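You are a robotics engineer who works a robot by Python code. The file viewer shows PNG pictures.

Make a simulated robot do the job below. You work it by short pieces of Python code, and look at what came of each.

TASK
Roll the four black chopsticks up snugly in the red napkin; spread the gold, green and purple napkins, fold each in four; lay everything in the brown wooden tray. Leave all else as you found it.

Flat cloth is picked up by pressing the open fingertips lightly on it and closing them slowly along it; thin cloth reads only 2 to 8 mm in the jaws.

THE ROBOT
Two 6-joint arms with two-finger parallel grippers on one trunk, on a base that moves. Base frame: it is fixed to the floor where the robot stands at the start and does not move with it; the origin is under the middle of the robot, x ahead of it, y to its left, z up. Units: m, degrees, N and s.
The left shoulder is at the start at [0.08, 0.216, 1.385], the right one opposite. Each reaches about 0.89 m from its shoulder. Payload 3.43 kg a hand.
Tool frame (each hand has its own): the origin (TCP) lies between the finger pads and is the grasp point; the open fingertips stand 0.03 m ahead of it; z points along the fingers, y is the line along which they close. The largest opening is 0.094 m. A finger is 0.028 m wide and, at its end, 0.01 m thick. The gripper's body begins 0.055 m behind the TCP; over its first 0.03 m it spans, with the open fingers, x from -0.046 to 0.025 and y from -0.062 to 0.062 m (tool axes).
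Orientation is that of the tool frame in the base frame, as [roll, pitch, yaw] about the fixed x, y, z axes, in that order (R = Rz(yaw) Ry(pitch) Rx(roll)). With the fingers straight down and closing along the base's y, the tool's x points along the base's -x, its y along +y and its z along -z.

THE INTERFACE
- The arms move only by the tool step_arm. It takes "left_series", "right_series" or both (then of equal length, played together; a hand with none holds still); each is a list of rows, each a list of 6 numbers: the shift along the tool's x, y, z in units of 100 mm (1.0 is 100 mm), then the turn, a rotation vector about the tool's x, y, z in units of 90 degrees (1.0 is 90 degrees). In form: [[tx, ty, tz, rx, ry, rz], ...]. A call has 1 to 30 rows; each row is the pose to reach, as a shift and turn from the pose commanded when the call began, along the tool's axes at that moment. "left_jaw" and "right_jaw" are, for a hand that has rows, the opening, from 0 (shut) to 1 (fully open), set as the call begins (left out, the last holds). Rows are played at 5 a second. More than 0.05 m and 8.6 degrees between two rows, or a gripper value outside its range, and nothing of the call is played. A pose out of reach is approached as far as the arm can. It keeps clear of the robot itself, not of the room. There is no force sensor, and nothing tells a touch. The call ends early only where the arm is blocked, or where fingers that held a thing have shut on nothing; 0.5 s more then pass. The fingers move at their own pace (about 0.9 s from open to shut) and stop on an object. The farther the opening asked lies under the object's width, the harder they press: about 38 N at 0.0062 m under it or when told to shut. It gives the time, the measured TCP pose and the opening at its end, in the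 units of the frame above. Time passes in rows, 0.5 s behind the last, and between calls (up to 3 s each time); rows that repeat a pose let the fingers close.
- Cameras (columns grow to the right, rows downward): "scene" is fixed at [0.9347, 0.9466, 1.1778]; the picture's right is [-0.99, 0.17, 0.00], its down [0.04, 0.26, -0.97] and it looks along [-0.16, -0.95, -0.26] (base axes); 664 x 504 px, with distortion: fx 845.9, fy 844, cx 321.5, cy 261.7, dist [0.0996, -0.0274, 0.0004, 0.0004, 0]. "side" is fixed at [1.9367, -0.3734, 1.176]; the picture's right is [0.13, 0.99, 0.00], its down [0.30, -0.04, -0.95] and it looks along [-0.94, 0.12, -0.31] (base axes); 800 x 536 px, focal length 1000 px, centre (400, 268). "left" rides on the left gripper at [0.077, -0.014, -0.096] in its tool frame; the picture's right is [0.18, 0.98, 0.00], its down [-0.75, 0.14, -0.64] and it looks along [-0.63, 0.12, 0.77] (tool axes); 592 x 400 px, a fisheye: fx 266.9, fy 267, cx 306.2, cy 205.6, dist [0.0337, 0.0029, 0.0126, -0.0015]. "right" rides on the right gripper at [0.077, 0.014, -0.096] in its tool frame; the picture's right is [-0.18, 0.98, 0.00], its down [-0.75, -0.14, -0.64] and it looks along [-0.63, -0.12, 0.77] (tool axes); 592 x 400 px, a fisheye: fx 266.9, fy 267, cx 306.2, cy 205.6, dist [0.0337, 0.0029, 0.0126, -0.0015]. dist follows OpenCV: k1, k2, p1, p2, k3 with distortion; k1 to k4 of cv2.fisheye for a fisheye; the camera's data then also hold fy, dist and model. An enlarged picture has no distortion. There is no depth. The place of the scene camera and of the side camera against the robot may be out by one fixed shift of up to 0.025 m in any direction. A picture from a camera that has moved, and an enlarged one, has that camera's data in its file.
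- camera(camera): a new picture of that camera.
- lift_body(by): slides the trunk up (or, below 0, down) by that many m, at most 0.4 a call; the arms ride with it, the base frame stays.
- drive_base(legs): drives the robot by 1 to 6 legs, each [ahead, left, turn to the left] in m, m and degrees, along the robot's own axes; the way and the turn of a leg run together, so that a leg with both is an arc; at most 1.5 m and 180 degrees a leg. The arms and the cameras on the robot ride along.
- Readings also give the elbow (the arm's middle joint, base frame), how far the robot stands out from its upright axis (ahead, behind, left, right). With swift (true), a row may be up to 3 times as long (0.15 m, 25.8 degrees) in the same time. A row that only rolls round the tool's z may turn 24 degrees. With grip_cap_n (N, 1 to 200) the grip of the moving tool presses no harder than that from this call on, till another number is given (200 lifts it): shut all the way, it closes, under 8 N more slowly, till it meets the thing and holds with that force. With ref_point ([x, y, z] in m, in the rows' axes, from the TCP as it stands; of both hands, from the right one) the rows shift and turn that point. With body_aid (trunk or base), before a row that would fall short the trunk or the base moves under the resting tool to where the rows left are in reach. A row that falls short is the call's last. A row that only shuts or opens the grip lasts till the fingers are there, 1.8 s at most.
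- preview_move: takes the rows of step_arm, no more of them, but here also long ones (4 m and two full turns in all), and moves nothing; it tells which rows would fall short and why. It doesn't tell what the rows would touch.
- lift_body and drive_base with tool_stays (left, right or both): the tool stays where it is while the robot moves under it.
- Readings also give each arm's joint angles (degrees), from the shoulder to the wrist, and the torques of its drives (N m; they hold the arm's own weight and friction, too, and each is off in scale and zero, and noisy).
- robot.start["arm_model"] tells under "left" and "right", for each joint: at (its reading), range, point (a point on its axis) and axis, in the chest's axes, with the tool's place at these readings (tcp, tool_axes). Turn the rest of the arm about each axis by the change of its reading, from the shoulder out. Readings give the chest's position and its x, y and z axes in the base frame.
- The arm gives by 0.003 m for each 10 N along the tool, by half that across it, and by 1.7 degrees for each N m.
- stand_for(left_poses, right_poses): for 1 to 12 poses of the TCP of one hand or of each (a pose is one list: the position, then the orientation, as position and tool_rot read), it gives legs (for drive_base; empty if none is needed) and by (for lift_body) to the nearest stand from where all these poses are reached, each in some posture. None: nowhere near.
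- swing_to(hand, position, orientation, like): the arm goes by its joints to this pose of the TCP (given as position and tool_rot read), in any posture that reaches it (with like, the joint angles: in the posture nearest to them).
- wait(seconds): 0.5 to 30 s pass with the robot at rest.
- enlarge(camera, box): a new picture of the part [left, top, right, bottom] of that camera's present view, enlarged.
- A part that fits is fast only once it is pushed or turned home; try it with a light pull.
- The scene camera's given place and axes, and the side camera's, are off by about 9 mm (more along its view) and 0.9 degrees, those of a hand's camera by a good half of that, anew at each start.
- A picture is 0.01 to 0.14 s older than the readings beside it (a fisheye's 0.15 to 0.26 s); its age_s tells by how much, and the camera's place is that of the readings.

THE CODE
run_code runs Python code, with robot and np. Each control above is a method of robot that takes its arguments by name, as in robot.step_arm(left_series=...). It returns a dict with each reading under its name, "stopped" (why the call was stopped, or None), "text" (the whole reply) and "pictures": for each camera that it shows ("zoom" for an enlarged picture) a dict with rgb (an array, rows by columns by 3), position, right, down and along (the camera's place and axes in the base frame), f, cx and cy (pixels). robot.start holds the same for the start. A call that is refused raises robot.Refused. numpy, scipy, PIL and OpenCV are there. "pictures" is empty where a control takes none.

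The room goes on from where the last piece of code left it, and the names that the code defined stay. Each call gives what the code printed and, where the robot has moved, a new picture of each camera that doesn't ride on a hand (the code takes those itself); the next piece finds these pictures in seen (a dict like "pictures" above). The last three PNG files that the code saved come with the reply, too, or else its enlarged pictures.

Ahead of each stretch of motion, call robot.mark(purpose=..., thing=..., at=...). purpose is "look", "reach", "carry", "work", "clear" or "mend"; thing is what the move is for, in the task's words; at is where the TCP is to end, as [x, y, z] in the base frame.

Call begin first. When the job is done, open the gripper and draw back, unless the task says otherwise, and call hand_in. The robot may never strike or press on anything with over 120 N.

Request:
begin()

```text
The code runs in /workdir/runs/start0.
clock: 0.0
left_position: [0.4571, 0.0605, 0.9228]
left_tool_rot: [180.0, 0.0, 180.0]
left_opening: 0.094
left_joint angles: [-22.4, 10.4, 0.0, 103.3, 0.0, -113.6, 22.4]
left_joint torques: [0.61, 12.86, 0.19, 6.72, 0.0, -0.02, 0.03]
left_elbow: [0.174, 0.177, 1.035]
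right_position: [0.4829, -0.3356, 0.8845]
right_tool_rot: [-180.0, -0.1, 179.8]
right_opening: 0.094
right_joint angles: [16.6, 11.0, 0.0, 95.4, 0.0, -106.4, -16.4]
right_joint torques: [0.25, 12.42, -0.05, 7.07, -0.08, 0.01, 0.04]
right_elbow: [0.181, -0.246, 1.036]
trunk travel left (down, up): [-0.716, 0.124]
robot x, y, heading: [0.0004, 0.0014, 0.1]
stands out: [0.53, 0.33, 0.31, 0.4]
chest position: [0.0003, -0.0001, 1.3845]
chest axes: [[1.0, 0.0, -0.0002], [0.0, 1.0, 0.0001], [0.0002, -0.0001, 1.0]]
at 0 s; pictures: scene, side
```

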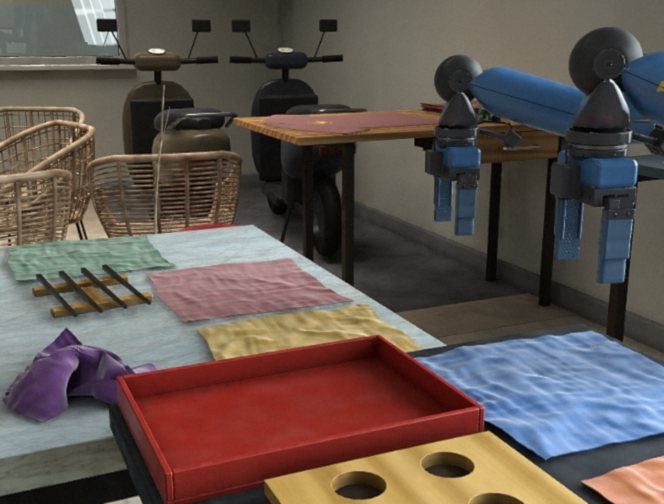

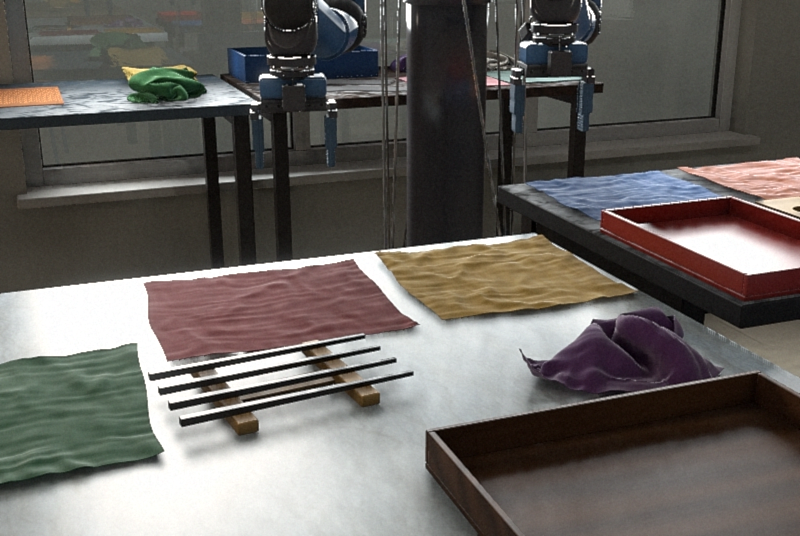

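```python
import numpy as np, cv2, json
from PIL import Image
print(robot.start.keys())
for k,v in robot.start.items():
    if k not in('pictures','text'): print(k, v)
for k,p in robot.start['pictures'].items():
    print(k,{a:(b if a!='rgb' else b.shape) for a,b in p.items()})
L=robot.camera(camera='left'); R=robot.camera(camera='right')
for r in (L,R):
    for k,p in r['pictures'].items():
        print(k,{a:(b if a!='rgb' else b.shape) for a,b in p.items()})
Image.fromarray(L['pictures']['left']['rgb']).resize((1184,800),Image.LANCZOS).save('l.png')
Image.fromarray(R['pictures']['right']['rgb']).resize((1184,800),Image.LANCZOS).save('r.png')
```

```text
dict_keys(['stopped', 'text', 'clock', 'left_position', 'left_tool_rot', 'left_opening', 'left_joint angles', 'left_joint torques', 'left_elbow', 'right_position', 'right_tool_rot', 'right_opening', 'right_joint angles', 'right_joint torques', 'right_elbow', 'trunk travel left (down, up)', 'robot x, y, heading', 'stands out', 'chest position', 'chest axes', 'pictures', 'arm_model'])
stopped None
clock 0.0
left_position [0.4571, 0.0605, 0.9228]
left_tool_rot [180.0, 0.0, 180.0]
left_opening 0.094
left_joint angles [-22.4, 10.4, 0.0, 103.3, 0.0, -113.6, 22.4]
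left_joint torques [0.61, 12.86, 0.19, 6.72, 0.0, -0.02, 0.03]
left_elbow [0.174, 0.177, 1.035]
right_position [0.4829, -0.3356, 0.8845]
right_tool_rot [-180.0, -0.1, 179.8]
right_opening 0.094
right_joint angles [16.6, 11.0, 0.0, 95.4, 0.0, -106.4, -16.4]
right_joint torques [0.25, 12.42, -0.05, 7.07, -0.08, 0.01, 0.04]
right_elbow [0.181, -0.246, 1.036]
trunk travel left (down, up) [-0.716, 0.124]
robot x, y, heading [0.0004, 0.0014, 0.1]
stands out [0.53, 0.33, 0.31, 0.4]
chest position [0.0003, -0.0001, 1.3845]
chest axes [[1.0, 0.0, -0.0002], [0.0, 1.0, 0.0001], [0.0002, -0.0001, 1.0]]
arm_model {'left': {'at': [-22.37, 10.36, 0.0, 103.25, -0.01, -113.59, 22.4], 'range': [[-107.0, 107.0], [-66.0, 124.0], [0.0, 0.0], [2.0, 147.0], [-164.0, 164.0], [-115.0, 115.0], [-172.0, 172.0]], 'point': [[0.0797, 0.2157, 0.1021], [0.0797, 0.2157, 0.0002], [0.0978, 0.2083, -0.1067], [0.1737, 0.177, -0.3496], [0.2735, 0.1359, -0.3428], [0.4565, 0.0607, -0.2563], [0.4565, 0.0606, -0.3263]], 'axis': [[-0.0002, 0.0001, 1.0], [-0.3806, -0.9248, 0.0], [0.0, 0.0, 0.0], [-0.3806, -0.9248, 0.0], [-0.8472, 0.3487, -0.4008], [-0.3805, -0.9248, -0.0001], [-0.0006, 0.0001, 1.0]], 'slides': [False, False, False, False, False, False, False], 'tcp': [0.4566, 0.0606, -0.4613], 'tool_axes': [[-1.0, -0.0006, -0.0006], [-0.0006, 1.0, -0.0001], [0.0006, -0.0001, -1.0]]}, 'right': {'at': [16.58, 10.99, 0.0, 95.35, -0.01, -106.44, -16.43], 'range': [[-107.0, 107.0], [-66.0, 124.0], [0.0, 0.0], [2.0, 147.0], [-164.0, 164.0], [-115.0, 115.0], [-172.0, 172.0]], 'point': [[0.0797, -0.2155, 0.1021], [0.0797, -0.2156, 0.0002], [0.0996, -0.2215, -0.1065], [0.1808, -0.2457, -0.3485], [0.2843, -0.2765, -0.3554], [0.4828, -0.3356, -0.2946], [0.4827, -0.3356, -0.3646]], 'axis': [[0.0002, -0.0001, -1.0], [-0.2854,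 -0.9584, 0.0], [0.0, 0.0, 0.0], [-0.2854, -0.9584, 0.0], [0.9196, -0.2739, 0.2816], [-0.2855, -0.9584, 0.0001], [-0.0015, 0.0003, -1.0]], 'slides': [False, False, False, False, False, False, False], 'tcp': [0.4825, -0.3355, -0.4996], 'tool_axes': [[-1.0, 0.0027, 0.0015], [0.0027, 1.0, 0.0003], [-0.0015, 0.0003, -1.0]]}}
scene {'position': array([0.9347, 0.9466, 1.1778]), 'right': array([-0.9853,  0.1707,  0.    ]), 'down': array([ 0.0442,  0.2553, -0.9659]), 'along': array([-0.1649, -0.9517, -0.2591]), 'f': 845.9, 'cx': 321.5, 'cy': 261.7, 'fy': 844.0, 'dist': array([ 0.0996, -0.0274,  0.0004,  0.0004,  0.    ]), 'model': 'radial', 'age_s': 0.019, 'rgb': (504, 664, 3)}
right {'position': array([ 0.4057, -0.3212,  0.981 ]), 'right': array([0.1888, 0.982 , 0.0017]), 'down': array([ 0.7539, -0.146 ,  0.6405]), 'along': array([ 0.6292, -0.1197, -0.7679]), 'f': 266.9, 'cx': 306.2, 'cy': 205.6, 'fy': 267.0, 'dist': array([ 0.0337,  0.0029,  0.0126, -0.0015]), 'model': 'fisheye', 'age_s': 0.221, 'rgb': (400, 592, 3)}
left {'position': array([0.3802, 0.0462, 1.0191]), 'right': array([-0.1828,  0.9832,  0.0015]), 'down': array([0.7535, 0.1391, 0.6426]), 'along': array([ 0.6315,  0.1186, -0.7662]), 'f': 266.9, 'cx': 306.2, 'cy': 205.6, 'fy': 267.0, 'dist': array([ 0.0337,  0.0029,  0.0126, -0.0015]), 'model': 'fisheye', 'age_s': 0.218, 'rgb': (400, 592, 3)}
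side {'position': array([ 1.9367, -0.3734,  1.176 ]), 'right': array([0.1279, 0.9918, 0.    ]), 'down': array([ 0.3033, -0.0391, -0.9521]), 'along': array([-0.9443,  0.1218, -0.3058]), 'f': 1000.2, 'cx': 400.0, 'cy': 268.0, 'age_s': 0.019, 'rgb': (536, 800, 3)}
left {'position': array([0.3802, 0.0462, 1.0191]), 'right': array([-0.1828,  0.9832,  0.0015]), 'down': array([0.7535, 0.1391, 0.6426]), 'along': array([ 0.6315,  0.1186, -0.7662]), 'f': 266.9, 'cx': 306.2, 'cy': 205.6, 'fy': 267.0, 'dist': array([ 0.0337,  0.0029,  0.0126, -0.0015]), 'model': 'fisheye', 'age_s': 0.218, 'rgb': (400, 592, 3)}
right {'position': array([ 0.4057, -0.3212,  0.981 ]), 'right': array([0.1888, 0.982 , 0.0017]), 'down': array([ 0.7539, -0.146 ,  0.6405]), 'along': array([ 0.6292, -0.1197, -0.7679]), 'f': 266.9, 'cx': 306.2, 'cy': 205.6, 'fy': 267.0, 'dist': array([ 0.0337,  0.0029,  0.0126, -0.0015]), 'model': 'fisheye', 'age_s': 0.221, 'rgb': (400, 592, 3)}
at 0 s; pictures: l.png, r.png
```

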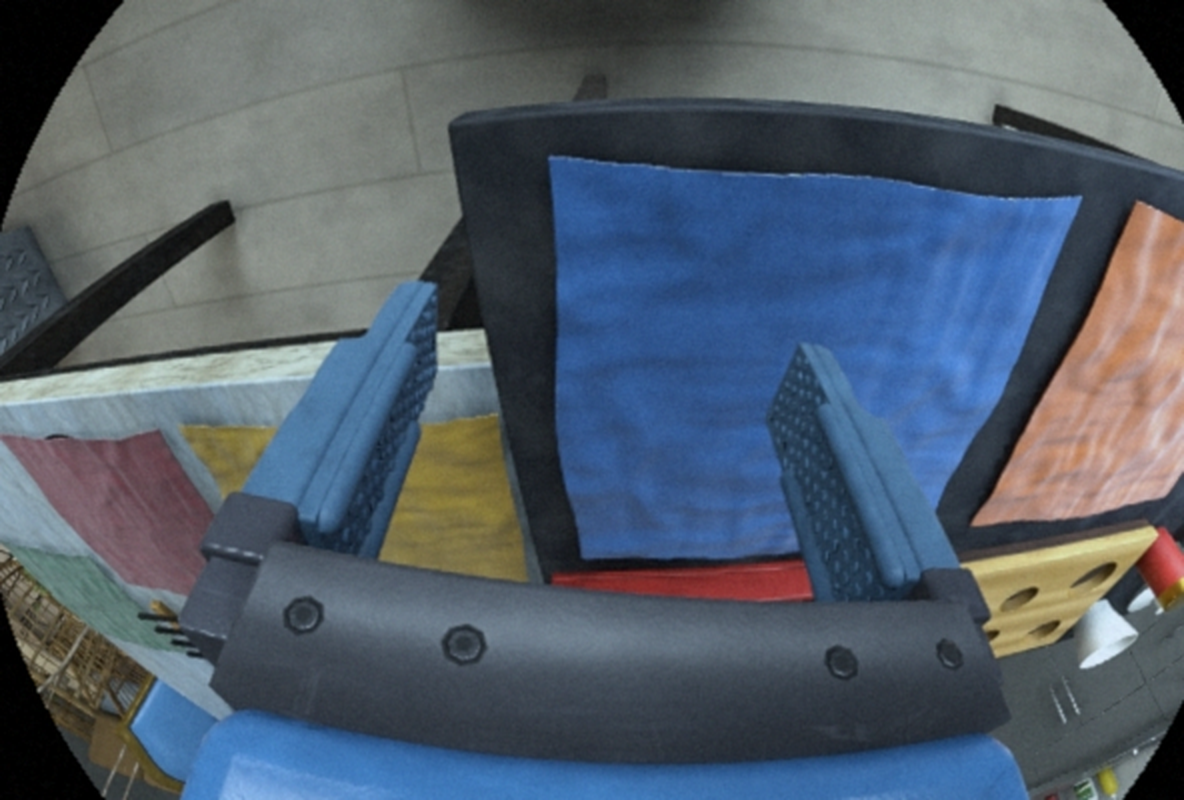

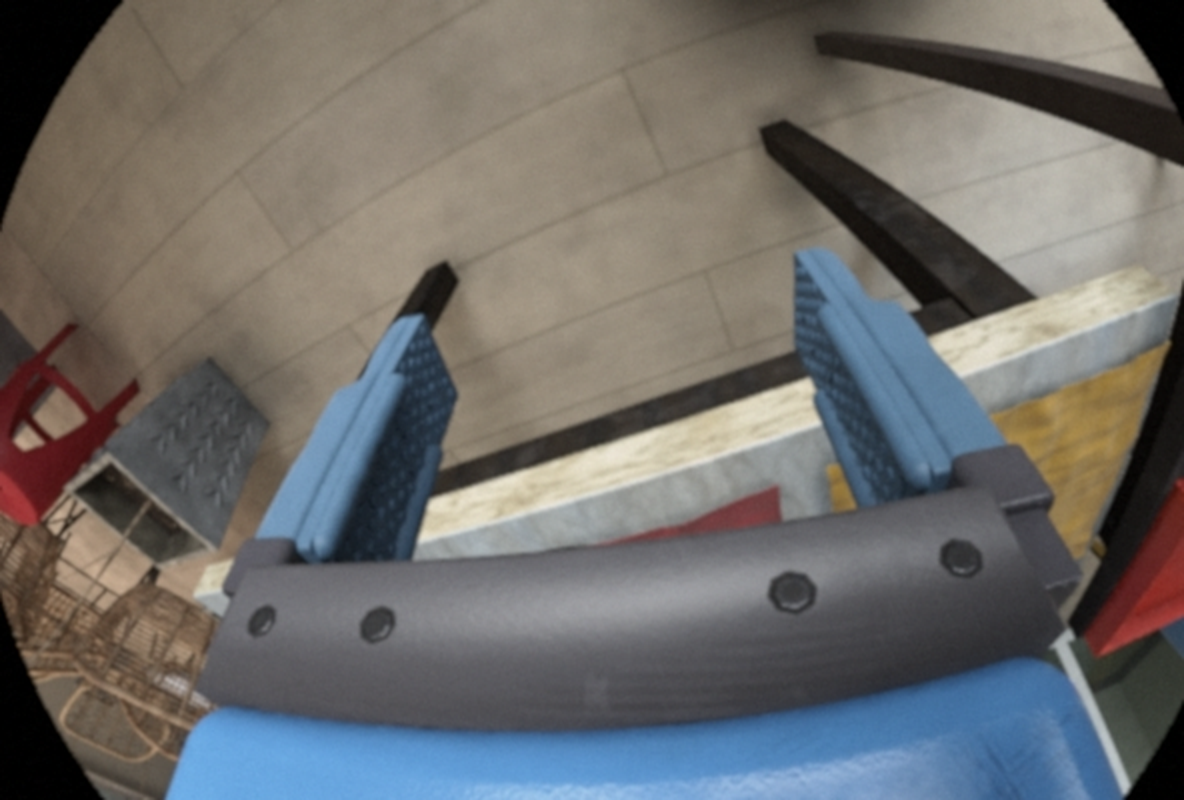

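```python
from scipy.spatial.transform import Rotation as Rot
def ray(p,uv):
    uv=np.asarray(uv,float).reshape(-1,2)
    fy=p.get('fy',p['f'])
    K=np.array([[p['f'],0,p['cx']],[0,fy,p['cy']],[0,0,1]])
    m=p.get('model')
    if m=='fisheye':
        xd=(uv[:,0]-p['cx'])/p['f']; yd=(uv[:,1]-p['cy'])/fy
        td=np.hypot(xd,yd); k=p['dist']; t=td.copy()
        for i in range(20):
            f_=t*(1+k[0]*t**2+k[1]*t**4+k[2]*t**6+k[3]*t**8)-td
            t-=f_/(1+3*k[0]*t**2+5*k[1]*t**4+7*k[2]*t**6+9*k[3]*t**8)
        s=np.sin(t)/np.maximum(td,1e-9)
        c=np.stack([xd*s,yd*s,np.cos(t)],1)
    else:
        if m=='radial':
            xy=cv2.undistortPoints(uv.reshape(-1,1,2),K,np.array(p['dist'])).reshape(-1,2)
        else:
            xy=np.stack([(uv[:,0]-p['cx'])/p['f'],(uv[:,1]-p['cy'])/fy],1)
        c=np.c_[xy,np.ones(len(xy))]
    M=np.stack([p['right'],p['down'],p['along']],1)
    d=c@M.T
    return d/np.linalg.norm(d,axis=1,keepdims=True)
def proj(p,P):
    P=np.asarray(P,float).reshape(-1,3)
    M=np.stack([p['right'],p['down'],p['along']],1)
    c=(P-p['position'])@M
    fy=p.get('fy',p['f']); m=p.get('model')
    if m=='fisheye':
        r=np.hypot(c[:,0],c[:,1]); t=np.arctan2(r,c[:,2]); k=p['dist']
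        td=t*(1+k[0]*t**2+k[1]*t**4+k[2]*t**6+k[3]*t**8)
        x=c[:,0]/np.maximum(r,1e-9)*td; y=c[:,1]/np.maximum(r,1e-9)*td
    else:
        x=c[:,0]/c[:,2]; y=c[:,1]/c[:,2]
        if m=='radial':
            k1,k2,p1,p2,k3=p['dist']; r2=x*x+y*y; q=1+k1*r2+k2*r2**2+k3*r2**3
            x,y=x*q+2*p1*x*y+p2*(r2+2*x*x), y*q+p1*(r2+2*y*y)+2*p2*x*y
    return np.stack([x*p['f']+p['cx'],y*fy+p['cy']],1)
def onz(p,uv,z):
    d=ray(p,uv); t=(z-p['position'][2])/d[:,2]
    return p['position']+d*t[:,None]
def tri(*obs):
    A=np.zeros((3,3));b=np.zeros(3);ds=[]
    for p,uv in obs:
        d=ray(p,uv)[0]; Q=np.eye(3)-np.outer(d,d); A+=Q; b+=Q@p['position']; ds.append((Q,p['position']))
    X=np.linalg.solve(A,b)
    return X,[round(float(np.linalg.norm(Q@(X-o))),4) for Q,o in ds]
np.set_printoptions(precision=4,suppress=True)
S0=robot.start['pictures']
def zoom(cam,box,name=None):
    r=robot.enlarge(camera=cam,box=list(box)); p=r['pictures']['zoom']
    if name: Image.fromarray(p['rgb']).save(name)
    return p
z1=zoom('side',[120,220,440,440],'a.png')
z2=zoom('side',[360,200,760,440],'b.png')
z3=zoom('scene',[0,210,450,440],'c.png')
for z in(z1,z2,z3): print({a:(b if a!='rgb' else b.shape) for a,b in z.items()})
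```

```text
{'position': array([ 1.9367, -0.3734,  1.176 ]), 'right': array([0.1279, 0.9918, 0.    ]), 'down': array([ 0.3033, -0.0391, -0.9521]), 'along': array([-0.9443,  0.1218, -0.3058]), 'f': 2436.8, 'cx': 692.4, 'cy': 116.9, 'age_s': 0.019, 'rgb': (536, 800, 3)}
{'position': array([ 1.9367, -0.3734,  1.176 ]), 'right': array([0.1279, 0.9918, 0.    ]), 'down': array([ 0.3033, -0.0391, -0.9521]), 'along': array([-0.9443,  0.1218, -0.3058]), 'f': 2000.4, 'cx': 80.0, 'cy': 164.0, 'age_s': 0.019, 'rgb': (536, 800, 3)}
{'position': array([0.9347, 0.9466, 1.1778]), 'right': array([-0.9853,  0.1707,  0.    ]), 'down': array([ 0.0442,  0.2553, -0.9659]), 'along': array([-0.1649, -0.9517, -0.2591]), 'f': 1260.9, 'cx': 472.9, 'cy': 158.2, 'age_s': 0.019, 'rgb': (504, 664, 3)}
at 0 s; pictures: a.png, b.png, c.png
```

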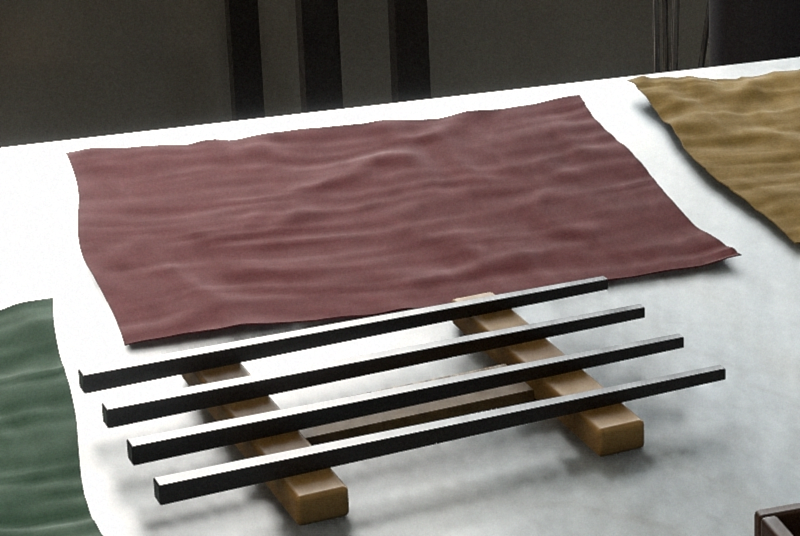

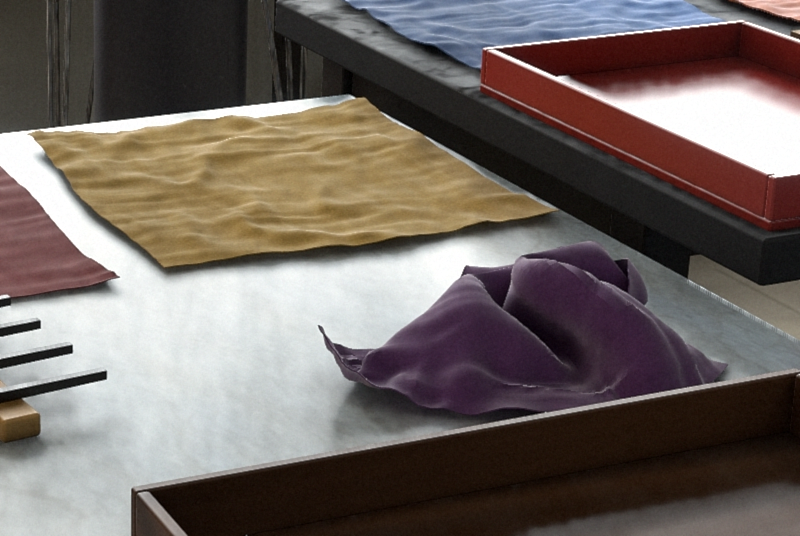

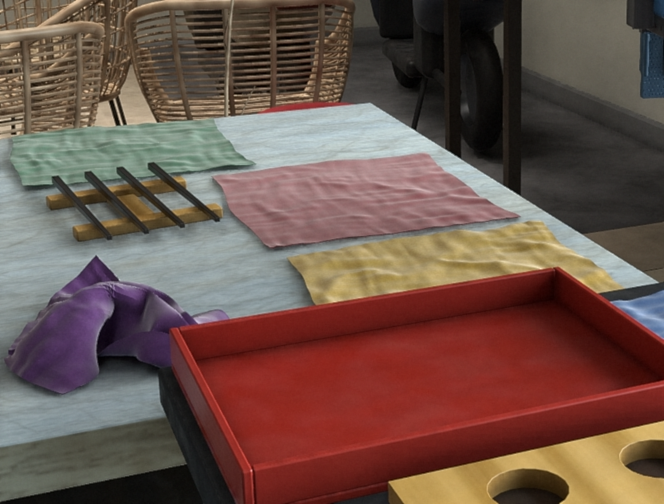

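```python
Lp=L['pictures']['left'];Rp=R['pictures']['right']
for n,a,b in [('red nr',(67,153),(429,154)),('red nl',(580,96),(520,216)),('red fl',(741,255),(268,247)),('red fr',(126,344),(212,177)),
  ('green nl',(52,298),(256,164)),('ch1 R',(82,375),(152,163)),('ch1 L',(606,279),(217,217)),('ch4 R',(157,482),(56,177)),('ch4 L',(724,369),(108,236))]:
    print(n,tri((z1,a),(z3,b)))
for n,a,b in [('gold nr',(29,133),(542,221)),('gold fr',(165,267),(288,258)),('purple tip',(319,325),(96,256))]:
    print(n,tri((z2,a),(z3,b)))
print('red nl', tri((z1,(580,96)),(Rp,(779/2,487/2))), tri((z1,(580,96)),(Lp,(161/2,431/2))), tri((Rp,(779/2,487/2)),(Lp,(161/2,431/2))), tri((z3,(520,216)),(Lp,(161/2,431/2))))
print('gold nr',tri((z2,(29,133)),(Rp,(827/2,466/2))),tri((z2,(29,133)),(Lp,(182/2,426/2))),tri((Rp,(827/2,466/2)),(Lp,(182/2,426/2))))
```

```text
red nr (array([ 0.7323, -0.5386,  0.7806]), [0.0007, 0.0007])
red nl (array([ 0.6741, -0.2722,  0.7817]), [0.0001, 0.0001])
red fl (array([ 0.9318, -0.2211,  0.7827]), [0.0022, 0.0022])
red fr (array([ 0.992 , -0.4854,  0.7806]), [0.0012, 0.0012])
green nl (array([ 0.9418, -0.521 ,  0.7835]), [0.0004, 0.0004])
ch1 R (array([ 1.0592, -0.4948,  0.7974]), [0.0006, 0.0006])
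ch1 L (array([ 0.9811, -0.2864,  0.7945]), [0.0016, 0.0016])
ch4 R (array([ 1.1596, -0.4583,  0.7975]), [0.0024, 0.0024])
ch4 L (array([ 1.0826, -0.2498,  0.7938]), [0.0031, 0.0031])
gold nr (array([ 0.6574, -0.2429,  0.7849]), [0.0001, 0.0001])
gold fr (array([ 0.9136, -0.1931,  0.7804]), [0.0024, 0.0024])
purple tip (array([ 1.0808, -0.1471,  0.81  ]), [0.0041, 0.0041])
red nl (array([ 0.6508, -0.2688,  0.7747]), [0.0016, 0.0016]) (array([ 0.6669, -0.2683,  0.7763]), [0.0043, 0.0043]) (array([ 0.6646, -0.2649,  0.7699]), [0.0049, 0.0049]) (array([ 0.6721, -0.2695,  0.7769]), [0.0059, 0.0059])
gold nr (array([ 0.6351, -0.2402,  0.7784]), [0.0005, 0.0005]) (array([ 0.6521, -0.2383,  0.7799]), [0.0052, 0.0052]) (array([ 0.651 , -0.2354,  0.7718]), [0.0054, 0.0054])
at 0 s; pictures: none, as the robot has not moved
```

```python
from PIL import ImageDraw
def ortho(p,z,x0,x1,y0,y1,res=0.001,grid=0.05,name=None,gain=1.0):
    # picture: up = +x, left = +y
    xs=np.arange(x1,x0,-res); ys=np.arange(y1,y0,-res)
    X,Y=np.meshgrid(xs,ys,indexing='ij')
    P=np.stack([X.ravel(),Y.ravel(),np.full(X.size,z)],1)
    uv=proj(p,P).astype(np.float32)
    im=cv2.remap(p['rgb'],uv[:,0].reshape(X.shape),uv[:,1].reshape(X.shape),cv2.INTER_CUBIC)
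    im=np.clip(im.astype(float)*gain,0,255).astype(np.uint8)
    I=Image.fromarray(im); d=ImageDraw.Draw(I,'RGBA')
    if grid:
        for x in np.arange(np.ceil(x0/grid)*grid,x1,grid):
            v=(x1-x)/res; d.line([(0,v),(I.width,v)],fill=(0,255,255,70)); d.text((2,v),'%.2f'%x,fill=(255,255,0,255))
        for y in np.arange(np.ceil(y0/grid)*grid,y1,grid):
            u=(y1-y)/res; d.line([(u,0),(u,I.height)],fill=(0,255,255,70)); d.text((u+1,2),'%.2f'%y,fill=(255,255,0,255))
    if name: I.save(name)
    return I
ortho(S0['side'],0.778,0.5,1.55,-1.0,0.3,res=0.0012,grid=0.1,name='a.png')
ortho(S0['scene'],0.778,0.5,1.55,-1.0,0.3,res=0.0012,grid=0.1,name='b.png')
print(onz(S0['side'],[(426,431),(757,372),(520,535)],0.825))
```

```text
[[ 1.2578 -0.2659  0.825 ]
 [ 1.1848  0.0356  0.825 ]
 [ 1.4052 -0.229   0.825 ]]
at 0 s; pictures: a.png, b.png
```

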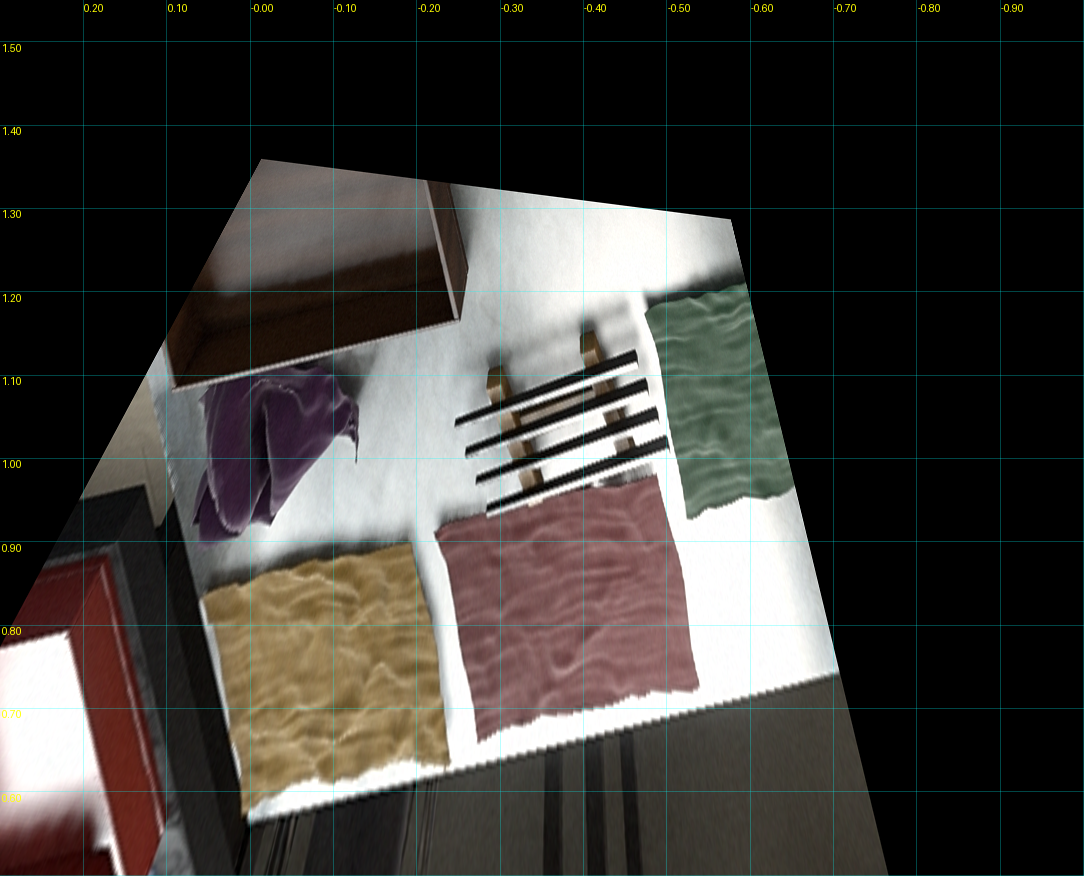

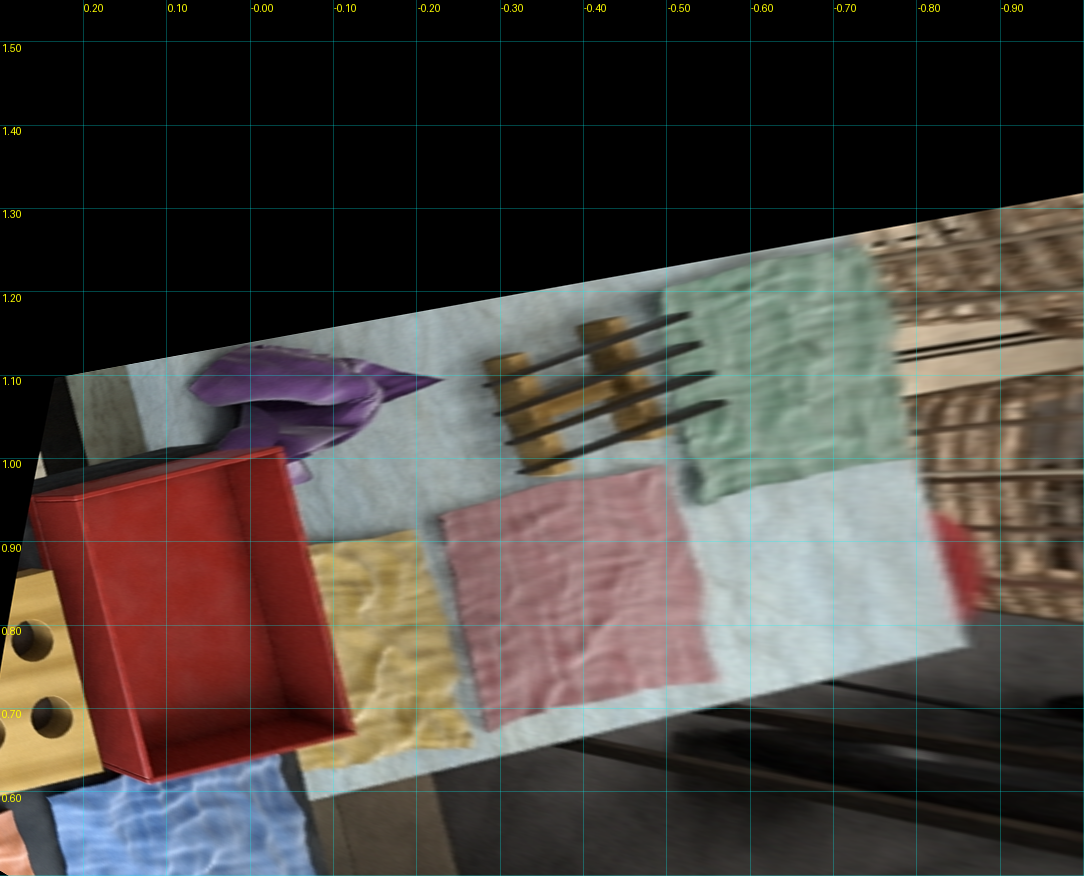

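```python
zp1=zoom('side',[510,280,730,420],'a.png')
zp2=zoom('scene',[0,315,165,435],'b.png')
zr2=zoom('scene',[20,245,170,335],'c.png')
```

```text
at 0 s; pictures: a.png, b.png, c.png
```

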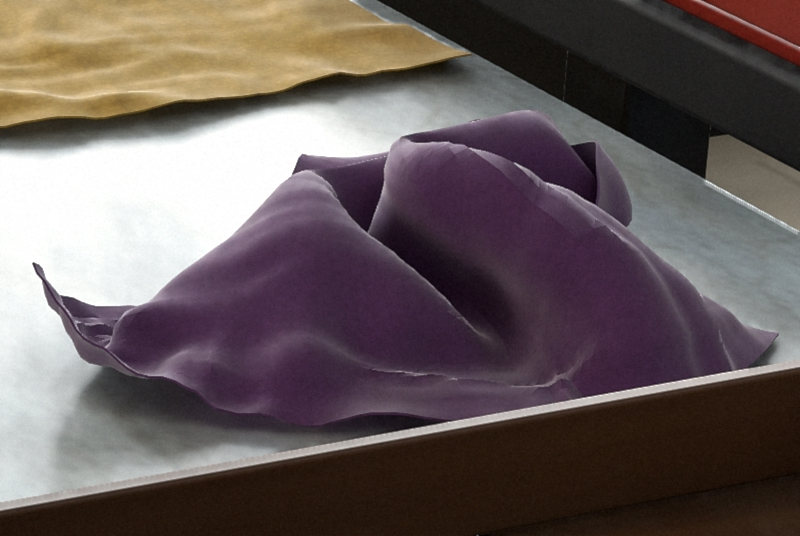

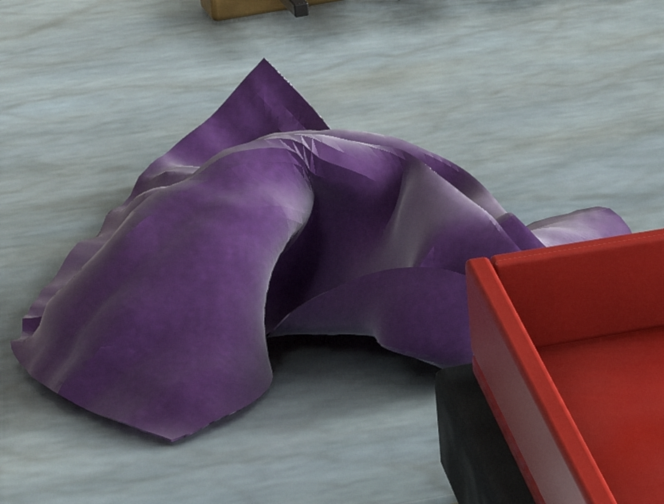

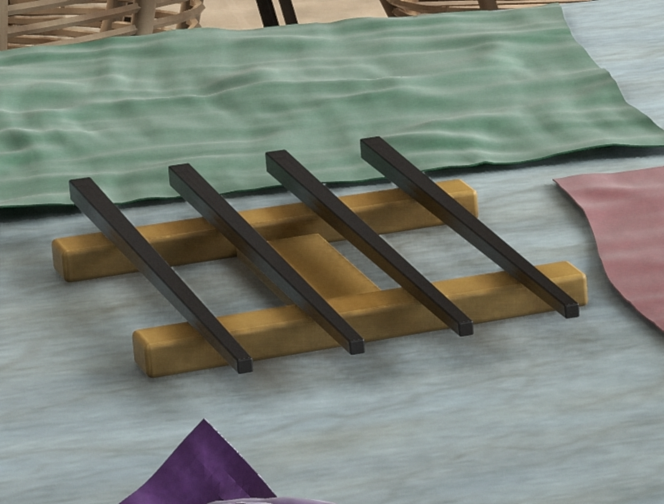

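```python
ortho(Rp,0.0,-0.2,1.3,-1.4,0.6,res=0.002,grid=0.2,name='a.png',gain=1.5)
ortho(Lp,0.0,-0.2,1.3,-1.2,0.8,res=0.002,grid=0.2,name='b.png',gain=1.5)
print('legs R',onz(Rp,[(445/2,268/2),(770/2,128/2),(818/2,42/2)],0))
print('legs L',onz(Lp,[(228/2,207/2),(595/2,78/2),(997/2,112/2)],0))
print('dark table corner', tri((Lp,(451/2,124/2)),(S0['side'],(498,186))))
print('dark far corner', tri((S0['scene'],(109,412)),(S0['side'],(740,306))))
print('main corner', tri((Rp,(1176/2,294/2)),(S0['side'],(536,234))))
zoom('side',[330,0,630,260],'c.png')
```

```text
legs R [[ 0.7711 -0.7376  0.    ]
 [ 0.6123 -0.0706  0.    ]
 [ 0.4626  0.0307  0.    ]]
legs L [[ 0.7934 -0.7439  0.    ]
 [ 0.4681  0.0327  0.    ]
 [ 0.2923  0.8316  0.    ]]
dark table corner (array([ 0.4206, -0.0143,  0.8133]), [0.0069, 0.0069])
dark far corner (array([1.0071, 0.1112, 0.8091]), [0.0098, 0.0098])
main corner (array([0.5526, 0.0067, 0.7708]), [0.0017, 0.0017])
at 0 s; pictures: a.png, b.png, c.png
```

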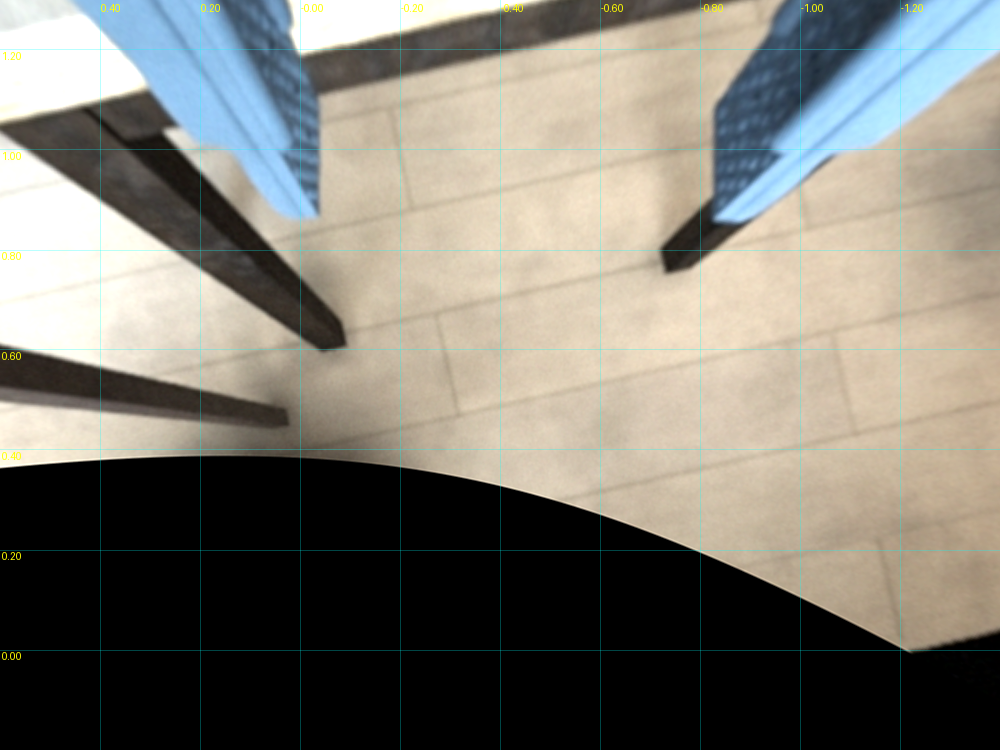

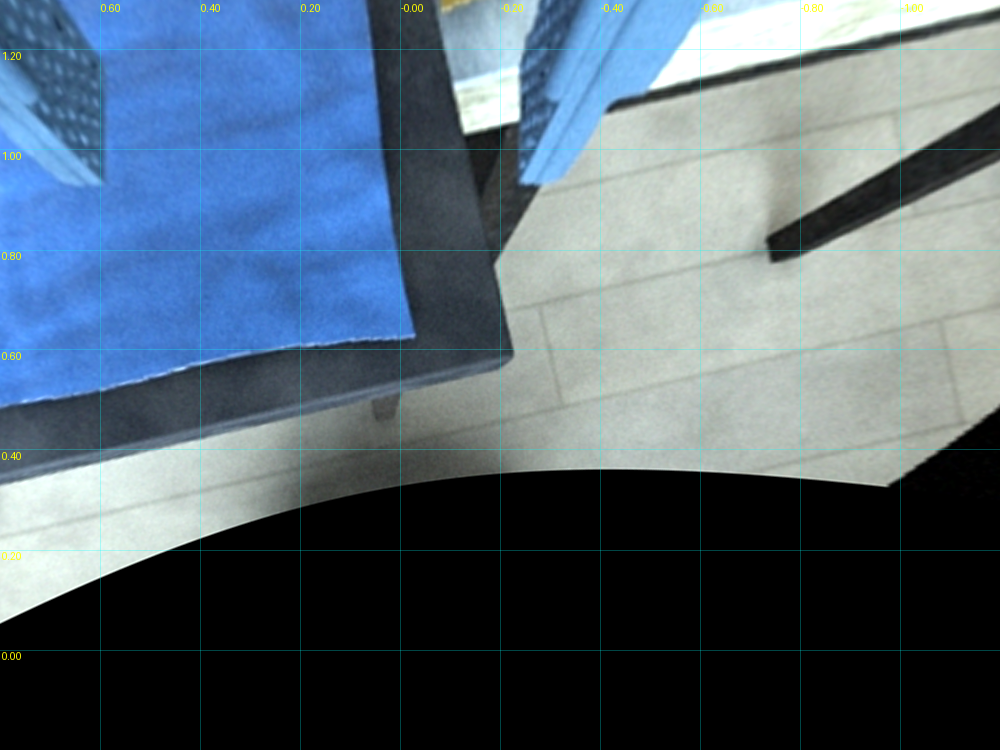

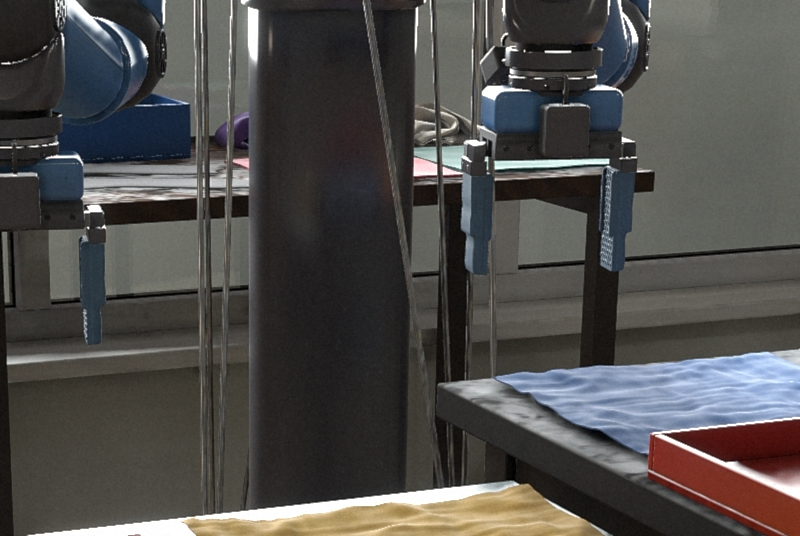

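```python
from scipy.optimize import least_squares
TH=np.radians(13.4); O=np.array([0.555,0.006,0.0])
RT=Rot.from_euler('z',TH).as_matrix()
def W(p): return O+np.asarray(p,float)@RT.T      # table frame (a,l,z) -> base
def T(p): return (np.asarray(p,float)-O)@RT
AM=robot.start['arm_model']
IDX=[0,1,3,4,5,6]
def fk(h,q,pts=False):
    m=AM[h]; Rm=np.eye(3); t=np.zeros(3); P=[]
    for j,i in enumerate(IDX):
        ax=np.array(m['axis'][i]); ax/=np.linalg.norm(ax); p=np.array(m['point'][i])
        P.append(Rm@p+t)
        Rj=Rot.from_rotvec(ax*np.radians(q[j]-m['at'][i])).as_matrix()
        t=t+Rm@(p-Rj@p); Rm=Rm@Rj
    pos=Rm@np.array(m['tcp'])+t; Rt=Rm@np.array(m['tool_axes']).T
    return (pos,Rt,P) if pts else (pos,Rt)
def ik(h,pT,RTt,stand,q0=None):
    # pT,RTt in table frame; stand=(a,l,heading deg rel. table,chest z)
    Rb=Rot.from_euler('z',stand[2],degrees=True).as_matrix()
    p=Rb.T@(np.array(pT)-np.array([stand[0],stand[1],stand[3]])); Rr=Rb.T@RTt
    m=AM[h]; lo=np.array([m['range'][i][0] for i in IDX]); hi=np.array([m['range'][i][1] for i in IDX])
    if q0 is None: q0=np.array([m['at'][i] for i in IDX])
    def f(q):
        a,b=fk(h,q); return np.r_[(a-p)*1000,Rot.from_matrix(b@Rr.T).as_rotvec()*200]
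    s=least_squares(f,np.clip(q0,lo+1e-3,hi-1e-3),bounds=(lo,hi),xtol=1e-5,ftol=1e-6)
    P=fk(h,s.x,True)[2]
    el=Rb@P[2]+np.array([stand[0],stand[1],stand[3]])
    return s.x,float(np.linalg.norm(s.fun)),el
R0=np.diag([-1.,1,-1])
def ori(yaw=0,pitch=0,side=0):
    # fingers down, turned by yaw about z; then leaned: pitch>0 fingers point ahead (+a); side>0 fingers point left (+l)
    return Rot.from_euler('x',side,degrees=True).as_matrix()@Rot.from_euler('y',-pitch,degrees=True).as_matrix()@Rot.from_euler('z',yaw,degrees=True).as_matrix()@R0
def orthoT(p,z,a0,a1,l0,l1,res=0.001,grid=0.05,name=None,gain=1.0,marks=None):
    xs=np.arange(a1,a0,-res); ys=np.arange(l1,l0,-res)
    X,Y=np.meshgrid(xs,ys,indexing='ij')
    P=W(np.stack([X.ravel(),Y.ravel(),np.full(X.size,z)],1))
    uv=proj(p,P).astype(np.float32)
    im=cv2.remap(p['rgb'],uv[:,0].reshape(X.shape),uv[:,1].reshape(X.shape),cv2.INTER_CUBIC)
    im=np.clip(im.astype(float)*gain,0,255).astype(np.uint8)
    I=Image.fromarray(im); d=ImageDraw.Draw(I,'RGBA')
    if grid:
        for x in np.arange(np.ceil(a0/grid)*grid,a1,grid):
            v=(a1-x)/res; d.line([(0,v),(I.width,v)],fill=(0,255,255,60)); d.text((2,v),'%.2f'%x,fill=(255,255,0,255))
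        for y in np.arange(np.ceil(l0/grid)*grid,l1,grid):
            u=(l1-y)/res; d.line([(u,0),(u,I.height)],fill=(0,255,255,60)); d.text((u+1,2),'%.2f'%y,fill=(255,255,0,255))
    for m in (marks or []):
        u=(l1-m[1])/res; v=(a1-m[0])/res; d.ellipse([u-3,v-3,u+3,v+3],outline=(255,0,0,255))
    if name: I.save(name)
    return I
print(T([[0,0,0],[0.4206,-0.0143,.81],[1.0071,.1112,.81],[0.63,-0.06,0],[0.79,-0.745,0]]))
print('tray',T(onz(S0['side'],[(426,431),(757,372),(520,535)],0.825)), T(onz(S0['side'],[(426,467)],0.776)))
orthoT(S0['side'],0.78,-0.05,0.85,-0.9,0.1,name='a.png')
for st in [(-0.25,-0.432,0,1.385),(-0.2,-0.432,0,1.385),(-0.2,-0.432,0,1.30),(-0.2,-0.432,0,1.48)]:
    print(st)
    for n,h,p,Rr in [('chop','right',(0.43,-0.48,0.82),ori(90)),('roll-50','right',(0.15,-0.50,0.81),ori(90,50)),('roll+45','right',(0.15,-0.50,0.81),ori(90,-45)),('roll+45 far','right',(0.25,-0.50,0.81),ori(90,-45)),('edge','right',(0.06,-0.50,0.80),ori(90)),('green','right',(0.49,-0.84,0.80),ori(0,15))]:
        q,e,el=ik(h,p,Rr,st); print('  ',n,q.round(0),round(e,1),el.round(2))
```

```text
[[-0.5413  0.1228  0.    ]
 [-0.1354  0.0114  0.81  ]
 [ 0.4642 -0.0024  0.81  ]
 [ 0.0577 -0.0816  0.    ]
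 [ 0.0546 -0.785   0.    ]]
tray [[ 0.6207 -0.4274  0.825 ]
 [ 0.6196 -0.1171  0.825 ]
 [ 0.7725 -0.4256  0.825 ]] [[ 0.5904 -0.4146  0.776 ]]
(-0.25, -0.432, 0, 1.385)
   chop [-16.  53.  12.   0. -61. -74.] 27.2 [ 0.13 -0.56  1.2 ]
   roll-50 [-42. -20. 100. -44. -48. -27.] 0.0 [-0.23 -0.71  1.03]
   roll+45 [ -18.   28.   44.   14. -115.  -71.] 7.5 [ 0.02 -0.59  1.08]
   roll+45 far [-15.  48.  12.  10. -98. -77.] 29.1 [ 0.11 -0.57  1.17]
   edge [-33. -13. 106.   0. -93. -57.] 0.0 [-0.21 -0.67  1.02]
   green [ 17.  51.  12.   6. -42. -20.] 51.4 [ 0.12 -0.74  1.19]
(-0.2, -0.432, 0, 1.385)
   chop [-17.  45.  27.   0. -72. -73.] 0.0 [ 0.15 -0.56  1.16]
   roll-50 [-53. -25. 103. -48. -54. -17.] 0.0 [-0.19 -0.74  1.04]
   roll+45 [ -20.   19.   55.   16. -115.  -68.] 29.3 [ 0.02 -0.6   1.05]
   roll+45 far [ -16.   45.   12.   11. -101.  -76.] 2.3 [ 0.15 -0.57  1.16]
   edge [-39. -19. 111.   0. -92. -51.] 0.0 [-0.19 -0.7   1.03]
   green [ 19.  50.  12.   6. -46. -23.] 17.7 [ 0.17 -0.75  1.18]
(-0.2, -0.432, 0, 1.3)
   chop [-17.  39.  55.   0. -94. -73.] 0.0 [ 0.12 -0.57  1.04]
   roll-50 [-53. -27. 120. -42. -65. -29.] 0.0 [-0.2  -0.75  0.96]
   roll+45 [ -20.    6.   87.   22. -115.  -61.] 96.6 [-0.05 -0.62  0.94]
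   roll+45 far [ -16.   49.   16.   12. -115.  -74.] 32.7 [ 0.17 -0.56  1.09]
   edge [ -39.  -19.  126.    0. -107.  -51.] 0.0 [-0.18 -0.7   0.95]
   green [ 19.  44.  41.   5. -71. -20.] 0.0 [ 0.14 -0.74  1.06]
(-0.2, -0.432, 0, 1.48)
   chop [-17.  45.  12.   0. -50. -73.] 39.5 [ 0.15 -0.57  1.25]
   roll-50 [-53. -18.  80. -60. -44.   1.] 0.0 [-0.17 -0.71  1.12]
   roll+45 [-20.  34.  12.  14. -90. -76.] 1.2 [ 0.1  -0.57  1.2 ]
   roll+45 far [-16.  39.  12.  11. -86. -77.] 46.5 [ 0.13 -0.58  1.22]
   edge [-39. -16.  91.   0. -75. -51.] 0.0 [-0.17 -0.69  1.12]
   green [ 19.  43.  12.   7. -33. -23.] 68.5 [ 0.14 -0.74  1.24]
at 0 s; pictures: a.png
```

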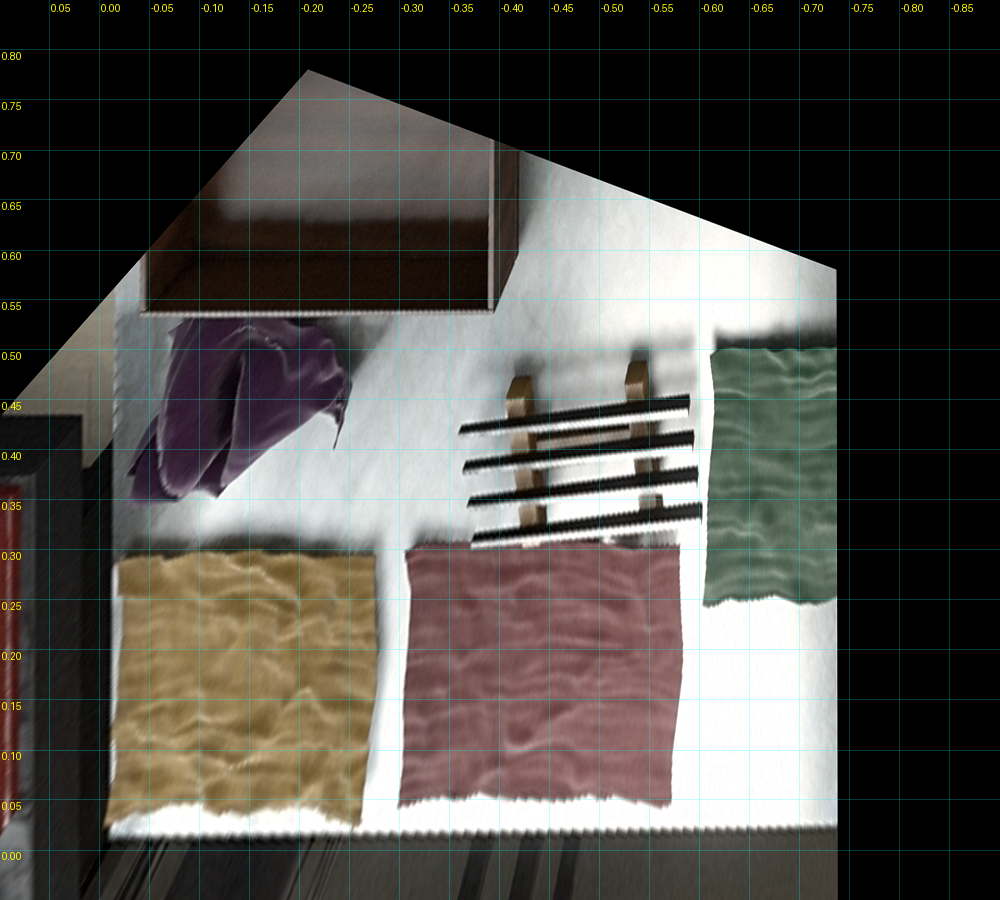

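```python
from scipy.spatial.transform import Slerp
CMD={}   # commanded poses, table frame
ST={'r':robot.start}
def meas(r,h):
    return T(r[h+'_position']), RT.T@Rot.from_euler('xyz',r[h+'_tool_rot'],degrees=True).as_matrix()
def sync(r=None,hs=('left','right')):
    r=r or ST['r']
    for h in hs: CMD[h]=meas(r,h)
sync()
def ang(A,B): return np.degrees(Rot.from_matrix(A.T@B).magnitude())
def seg(p0,R0_,p1,R1,n,ease=True):
    sl=Slerp([0,1],Rot.from_matrix([R0_,R1])); out=[]
    for i in range(1,n+1):
        t=i/n
        if ease: t=0.5*t+0.5*(3*t*t-2*t**3)
        out.append((p0+(np.asarray(p1)-p0)*t, sl([min(t,1)]).as_matrix()[0]))
    return out
def paths(way,v=0.04,w=6.8,ease=True,start=None):
    # way: {hand:[(p,R),...]} equal number of waypoints; optional third item = least rows of that piece
    out={h:[] for h in way}; cur={h:(start or CMD)[h] for h in way}
    K=len(next(iter(way.values())))
    for k in range(K):
        n=1
        for h in way:
            wp=way[h][k]
            n=max(n,int(np.ceil(np.linalg.norm(np.asarray(wp[0])-cur[h][0])/v-1e-6)),int(np.ceil(ang(cur[h][1],wp[1])/w-1e-6)),wp[2] if len(wp)>2 else 1)
        for h in way:
            wp=way[h][k]
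            out[h]+=seg(cur[h][0],cur[h][1],np.asarray(wp[0],float),wp[1],n,ease and K==1); cur[h]=(np.asarray(wp[0],float),wp[1])
    return out
def rows(h,poses):
    p0,Rr=CMD[h]
    return [list(map(float,np.r_[Rr.T@(p-p0)*10, Rot.from_matrix(Rr.T@Q).as_rotvec()/(np.pi/2)])) for p,Q in poses]
def report(r,hs=('left','right')):
    for h in hs:
        p,Q=meas(r,h)
        print(h,'T',p.round(4),'err mm',((p-CMD[h][0])*1000).round(1),'deg',round(ang(Q,CMD[h][1]),1),'open',r[h+'_opening'],'q',r[h+'_joint angles'],'tq',r[h+'_joint torques'])
    print('t',r['clock'],'chest',r['chest position'],'stopped',r['stopped'])
def play(P,jaw=None,quiet=False,**kw):
    jaw=jaw or {}; n=len(next(iter(P.values())))
    nch=int(np.ceil(n/30)); cuts=np.linspace(0,n,nch+1).round().astype(int)
    for i,j in zip(cuts[:-1],cuts[1:]):
        a=dict(kw)
        for h in P:
            a[h+'_series']=rows(h,P[h][i:j])
            if h in jaw and i==0: a[h+'_jaw']=float(np.clip(jaw[h]/0.094,0,1))
        r=robot.step_arm(**a); ST['r']=r
        for h in P: CMD[h]=P[h][j-1]
        if r['stopped']:
            print('STOPPED',r['text']); break
    if not quiet: report(r,tuple(P))
    return r
def go(way,jaw=None,v=0.04,w=6.8,**kw): return play(paths(way,v,w),jaw,**kw)
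def prev(P):
    n=len(next(iter(P.values()))); idx=sorted(set(np.linspace(0,n-1,min(n,30)).round().astype(int)))
    r=robot.preview_move(**{h+'_series':rows(h,[P[h][i] for i in idx]) for h in P}); print(r['text'])
def mark(purpose,thing,p): robot.mark(purpose=purpose,thing=thing,at=[float(x) for x in W(p)])
def cam(h,name=None,s=2):
    p=robot.camera(camera=h)['pictures'][h]
    if name: Image.fromarray(p['rgb']).resize((int(p['rgb'].shape[1]*s),int(p['rgb'].shape[0]*s)),Image.LANCZOS).save(name)
    return p
way={'left':[(T([0.42,0.15,0.96]),ori(-90-13.4))],'right':[(T([0.50,-0.09,0.96]),ori(90-13.4+5))]}
P=paths(way); print(len(P['left'])); prev(P)
```

```text
15
left hand would fall short: row 5, 6, 7, 8, 9, 10, 11, 12, 13, 14, 15 (row 5: joint 5 at its end (1 is at the shoulder); short by 0.009 m and 7.0 degrees; the last pose is in reach with the trunk moved by 0.05 m; with body_aid the robot looks for a place from which the rows are in reach)
right hand would fall short: row 11, 12, 13, 14, 15 (row 11: joint 5 at its end (1 is at the shoulder); short by 0.02 m and 7.0 degrees; the last pose is in reach with the trunk moved by 0.05 m; with body_aid the robot looks for a place from which the rows are in reach)
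at 0 s; pictures: scene, side
```

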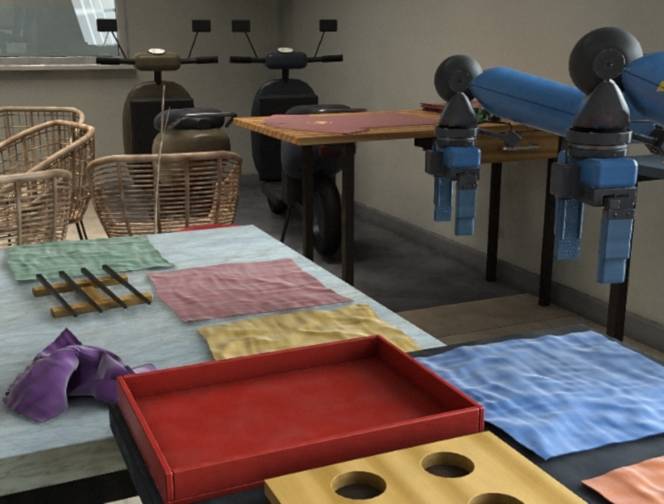

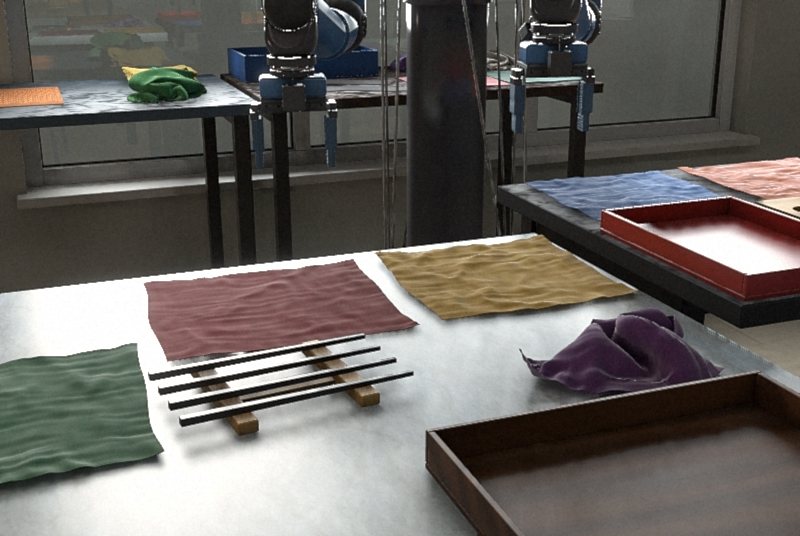

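```python
way={'left':[(T([0.47,0.12,0.92]),ori(-90-13.4))],'right':[(T([0.53,-0.11,0.92]),ori(90-13.4+5))]}
P=paths(way); prev(P)
mark('reach','black chopsticks',way['right'][0][0])
r=play(P)
Lp=cam('left','l.png'); Rp=cam('right','r.png')
```

```text
every row is in reach
left T [-0.056   0.1309  0.9197] err mm [ 0.3  0.3 -0.3] deg 0.1 open 0.094 q [-13.8, 9.3, 0.0, 104.1, 0.0, -113.3, -76.4] tq [0.32, 12.05, 0.29, 6.53, -0.06, 0.01, 0.06]
right T [-0.0515 -0.1067  0.9202] err mm [-0.3  0.4  0.2] deg 0.4 open 0.094 q [-13.2, 18.6, 0.0, 91.1, 0.0, -109.9, -82.0] tq [0.69, 14.37, 0.13, 7.26, -0.06, 0.13, 0.05]
t 3.5 chest [0.0004, 0.0003, 1.3845] stopped None
at 4 s; pictures: scene, side, l.png, r.png
```

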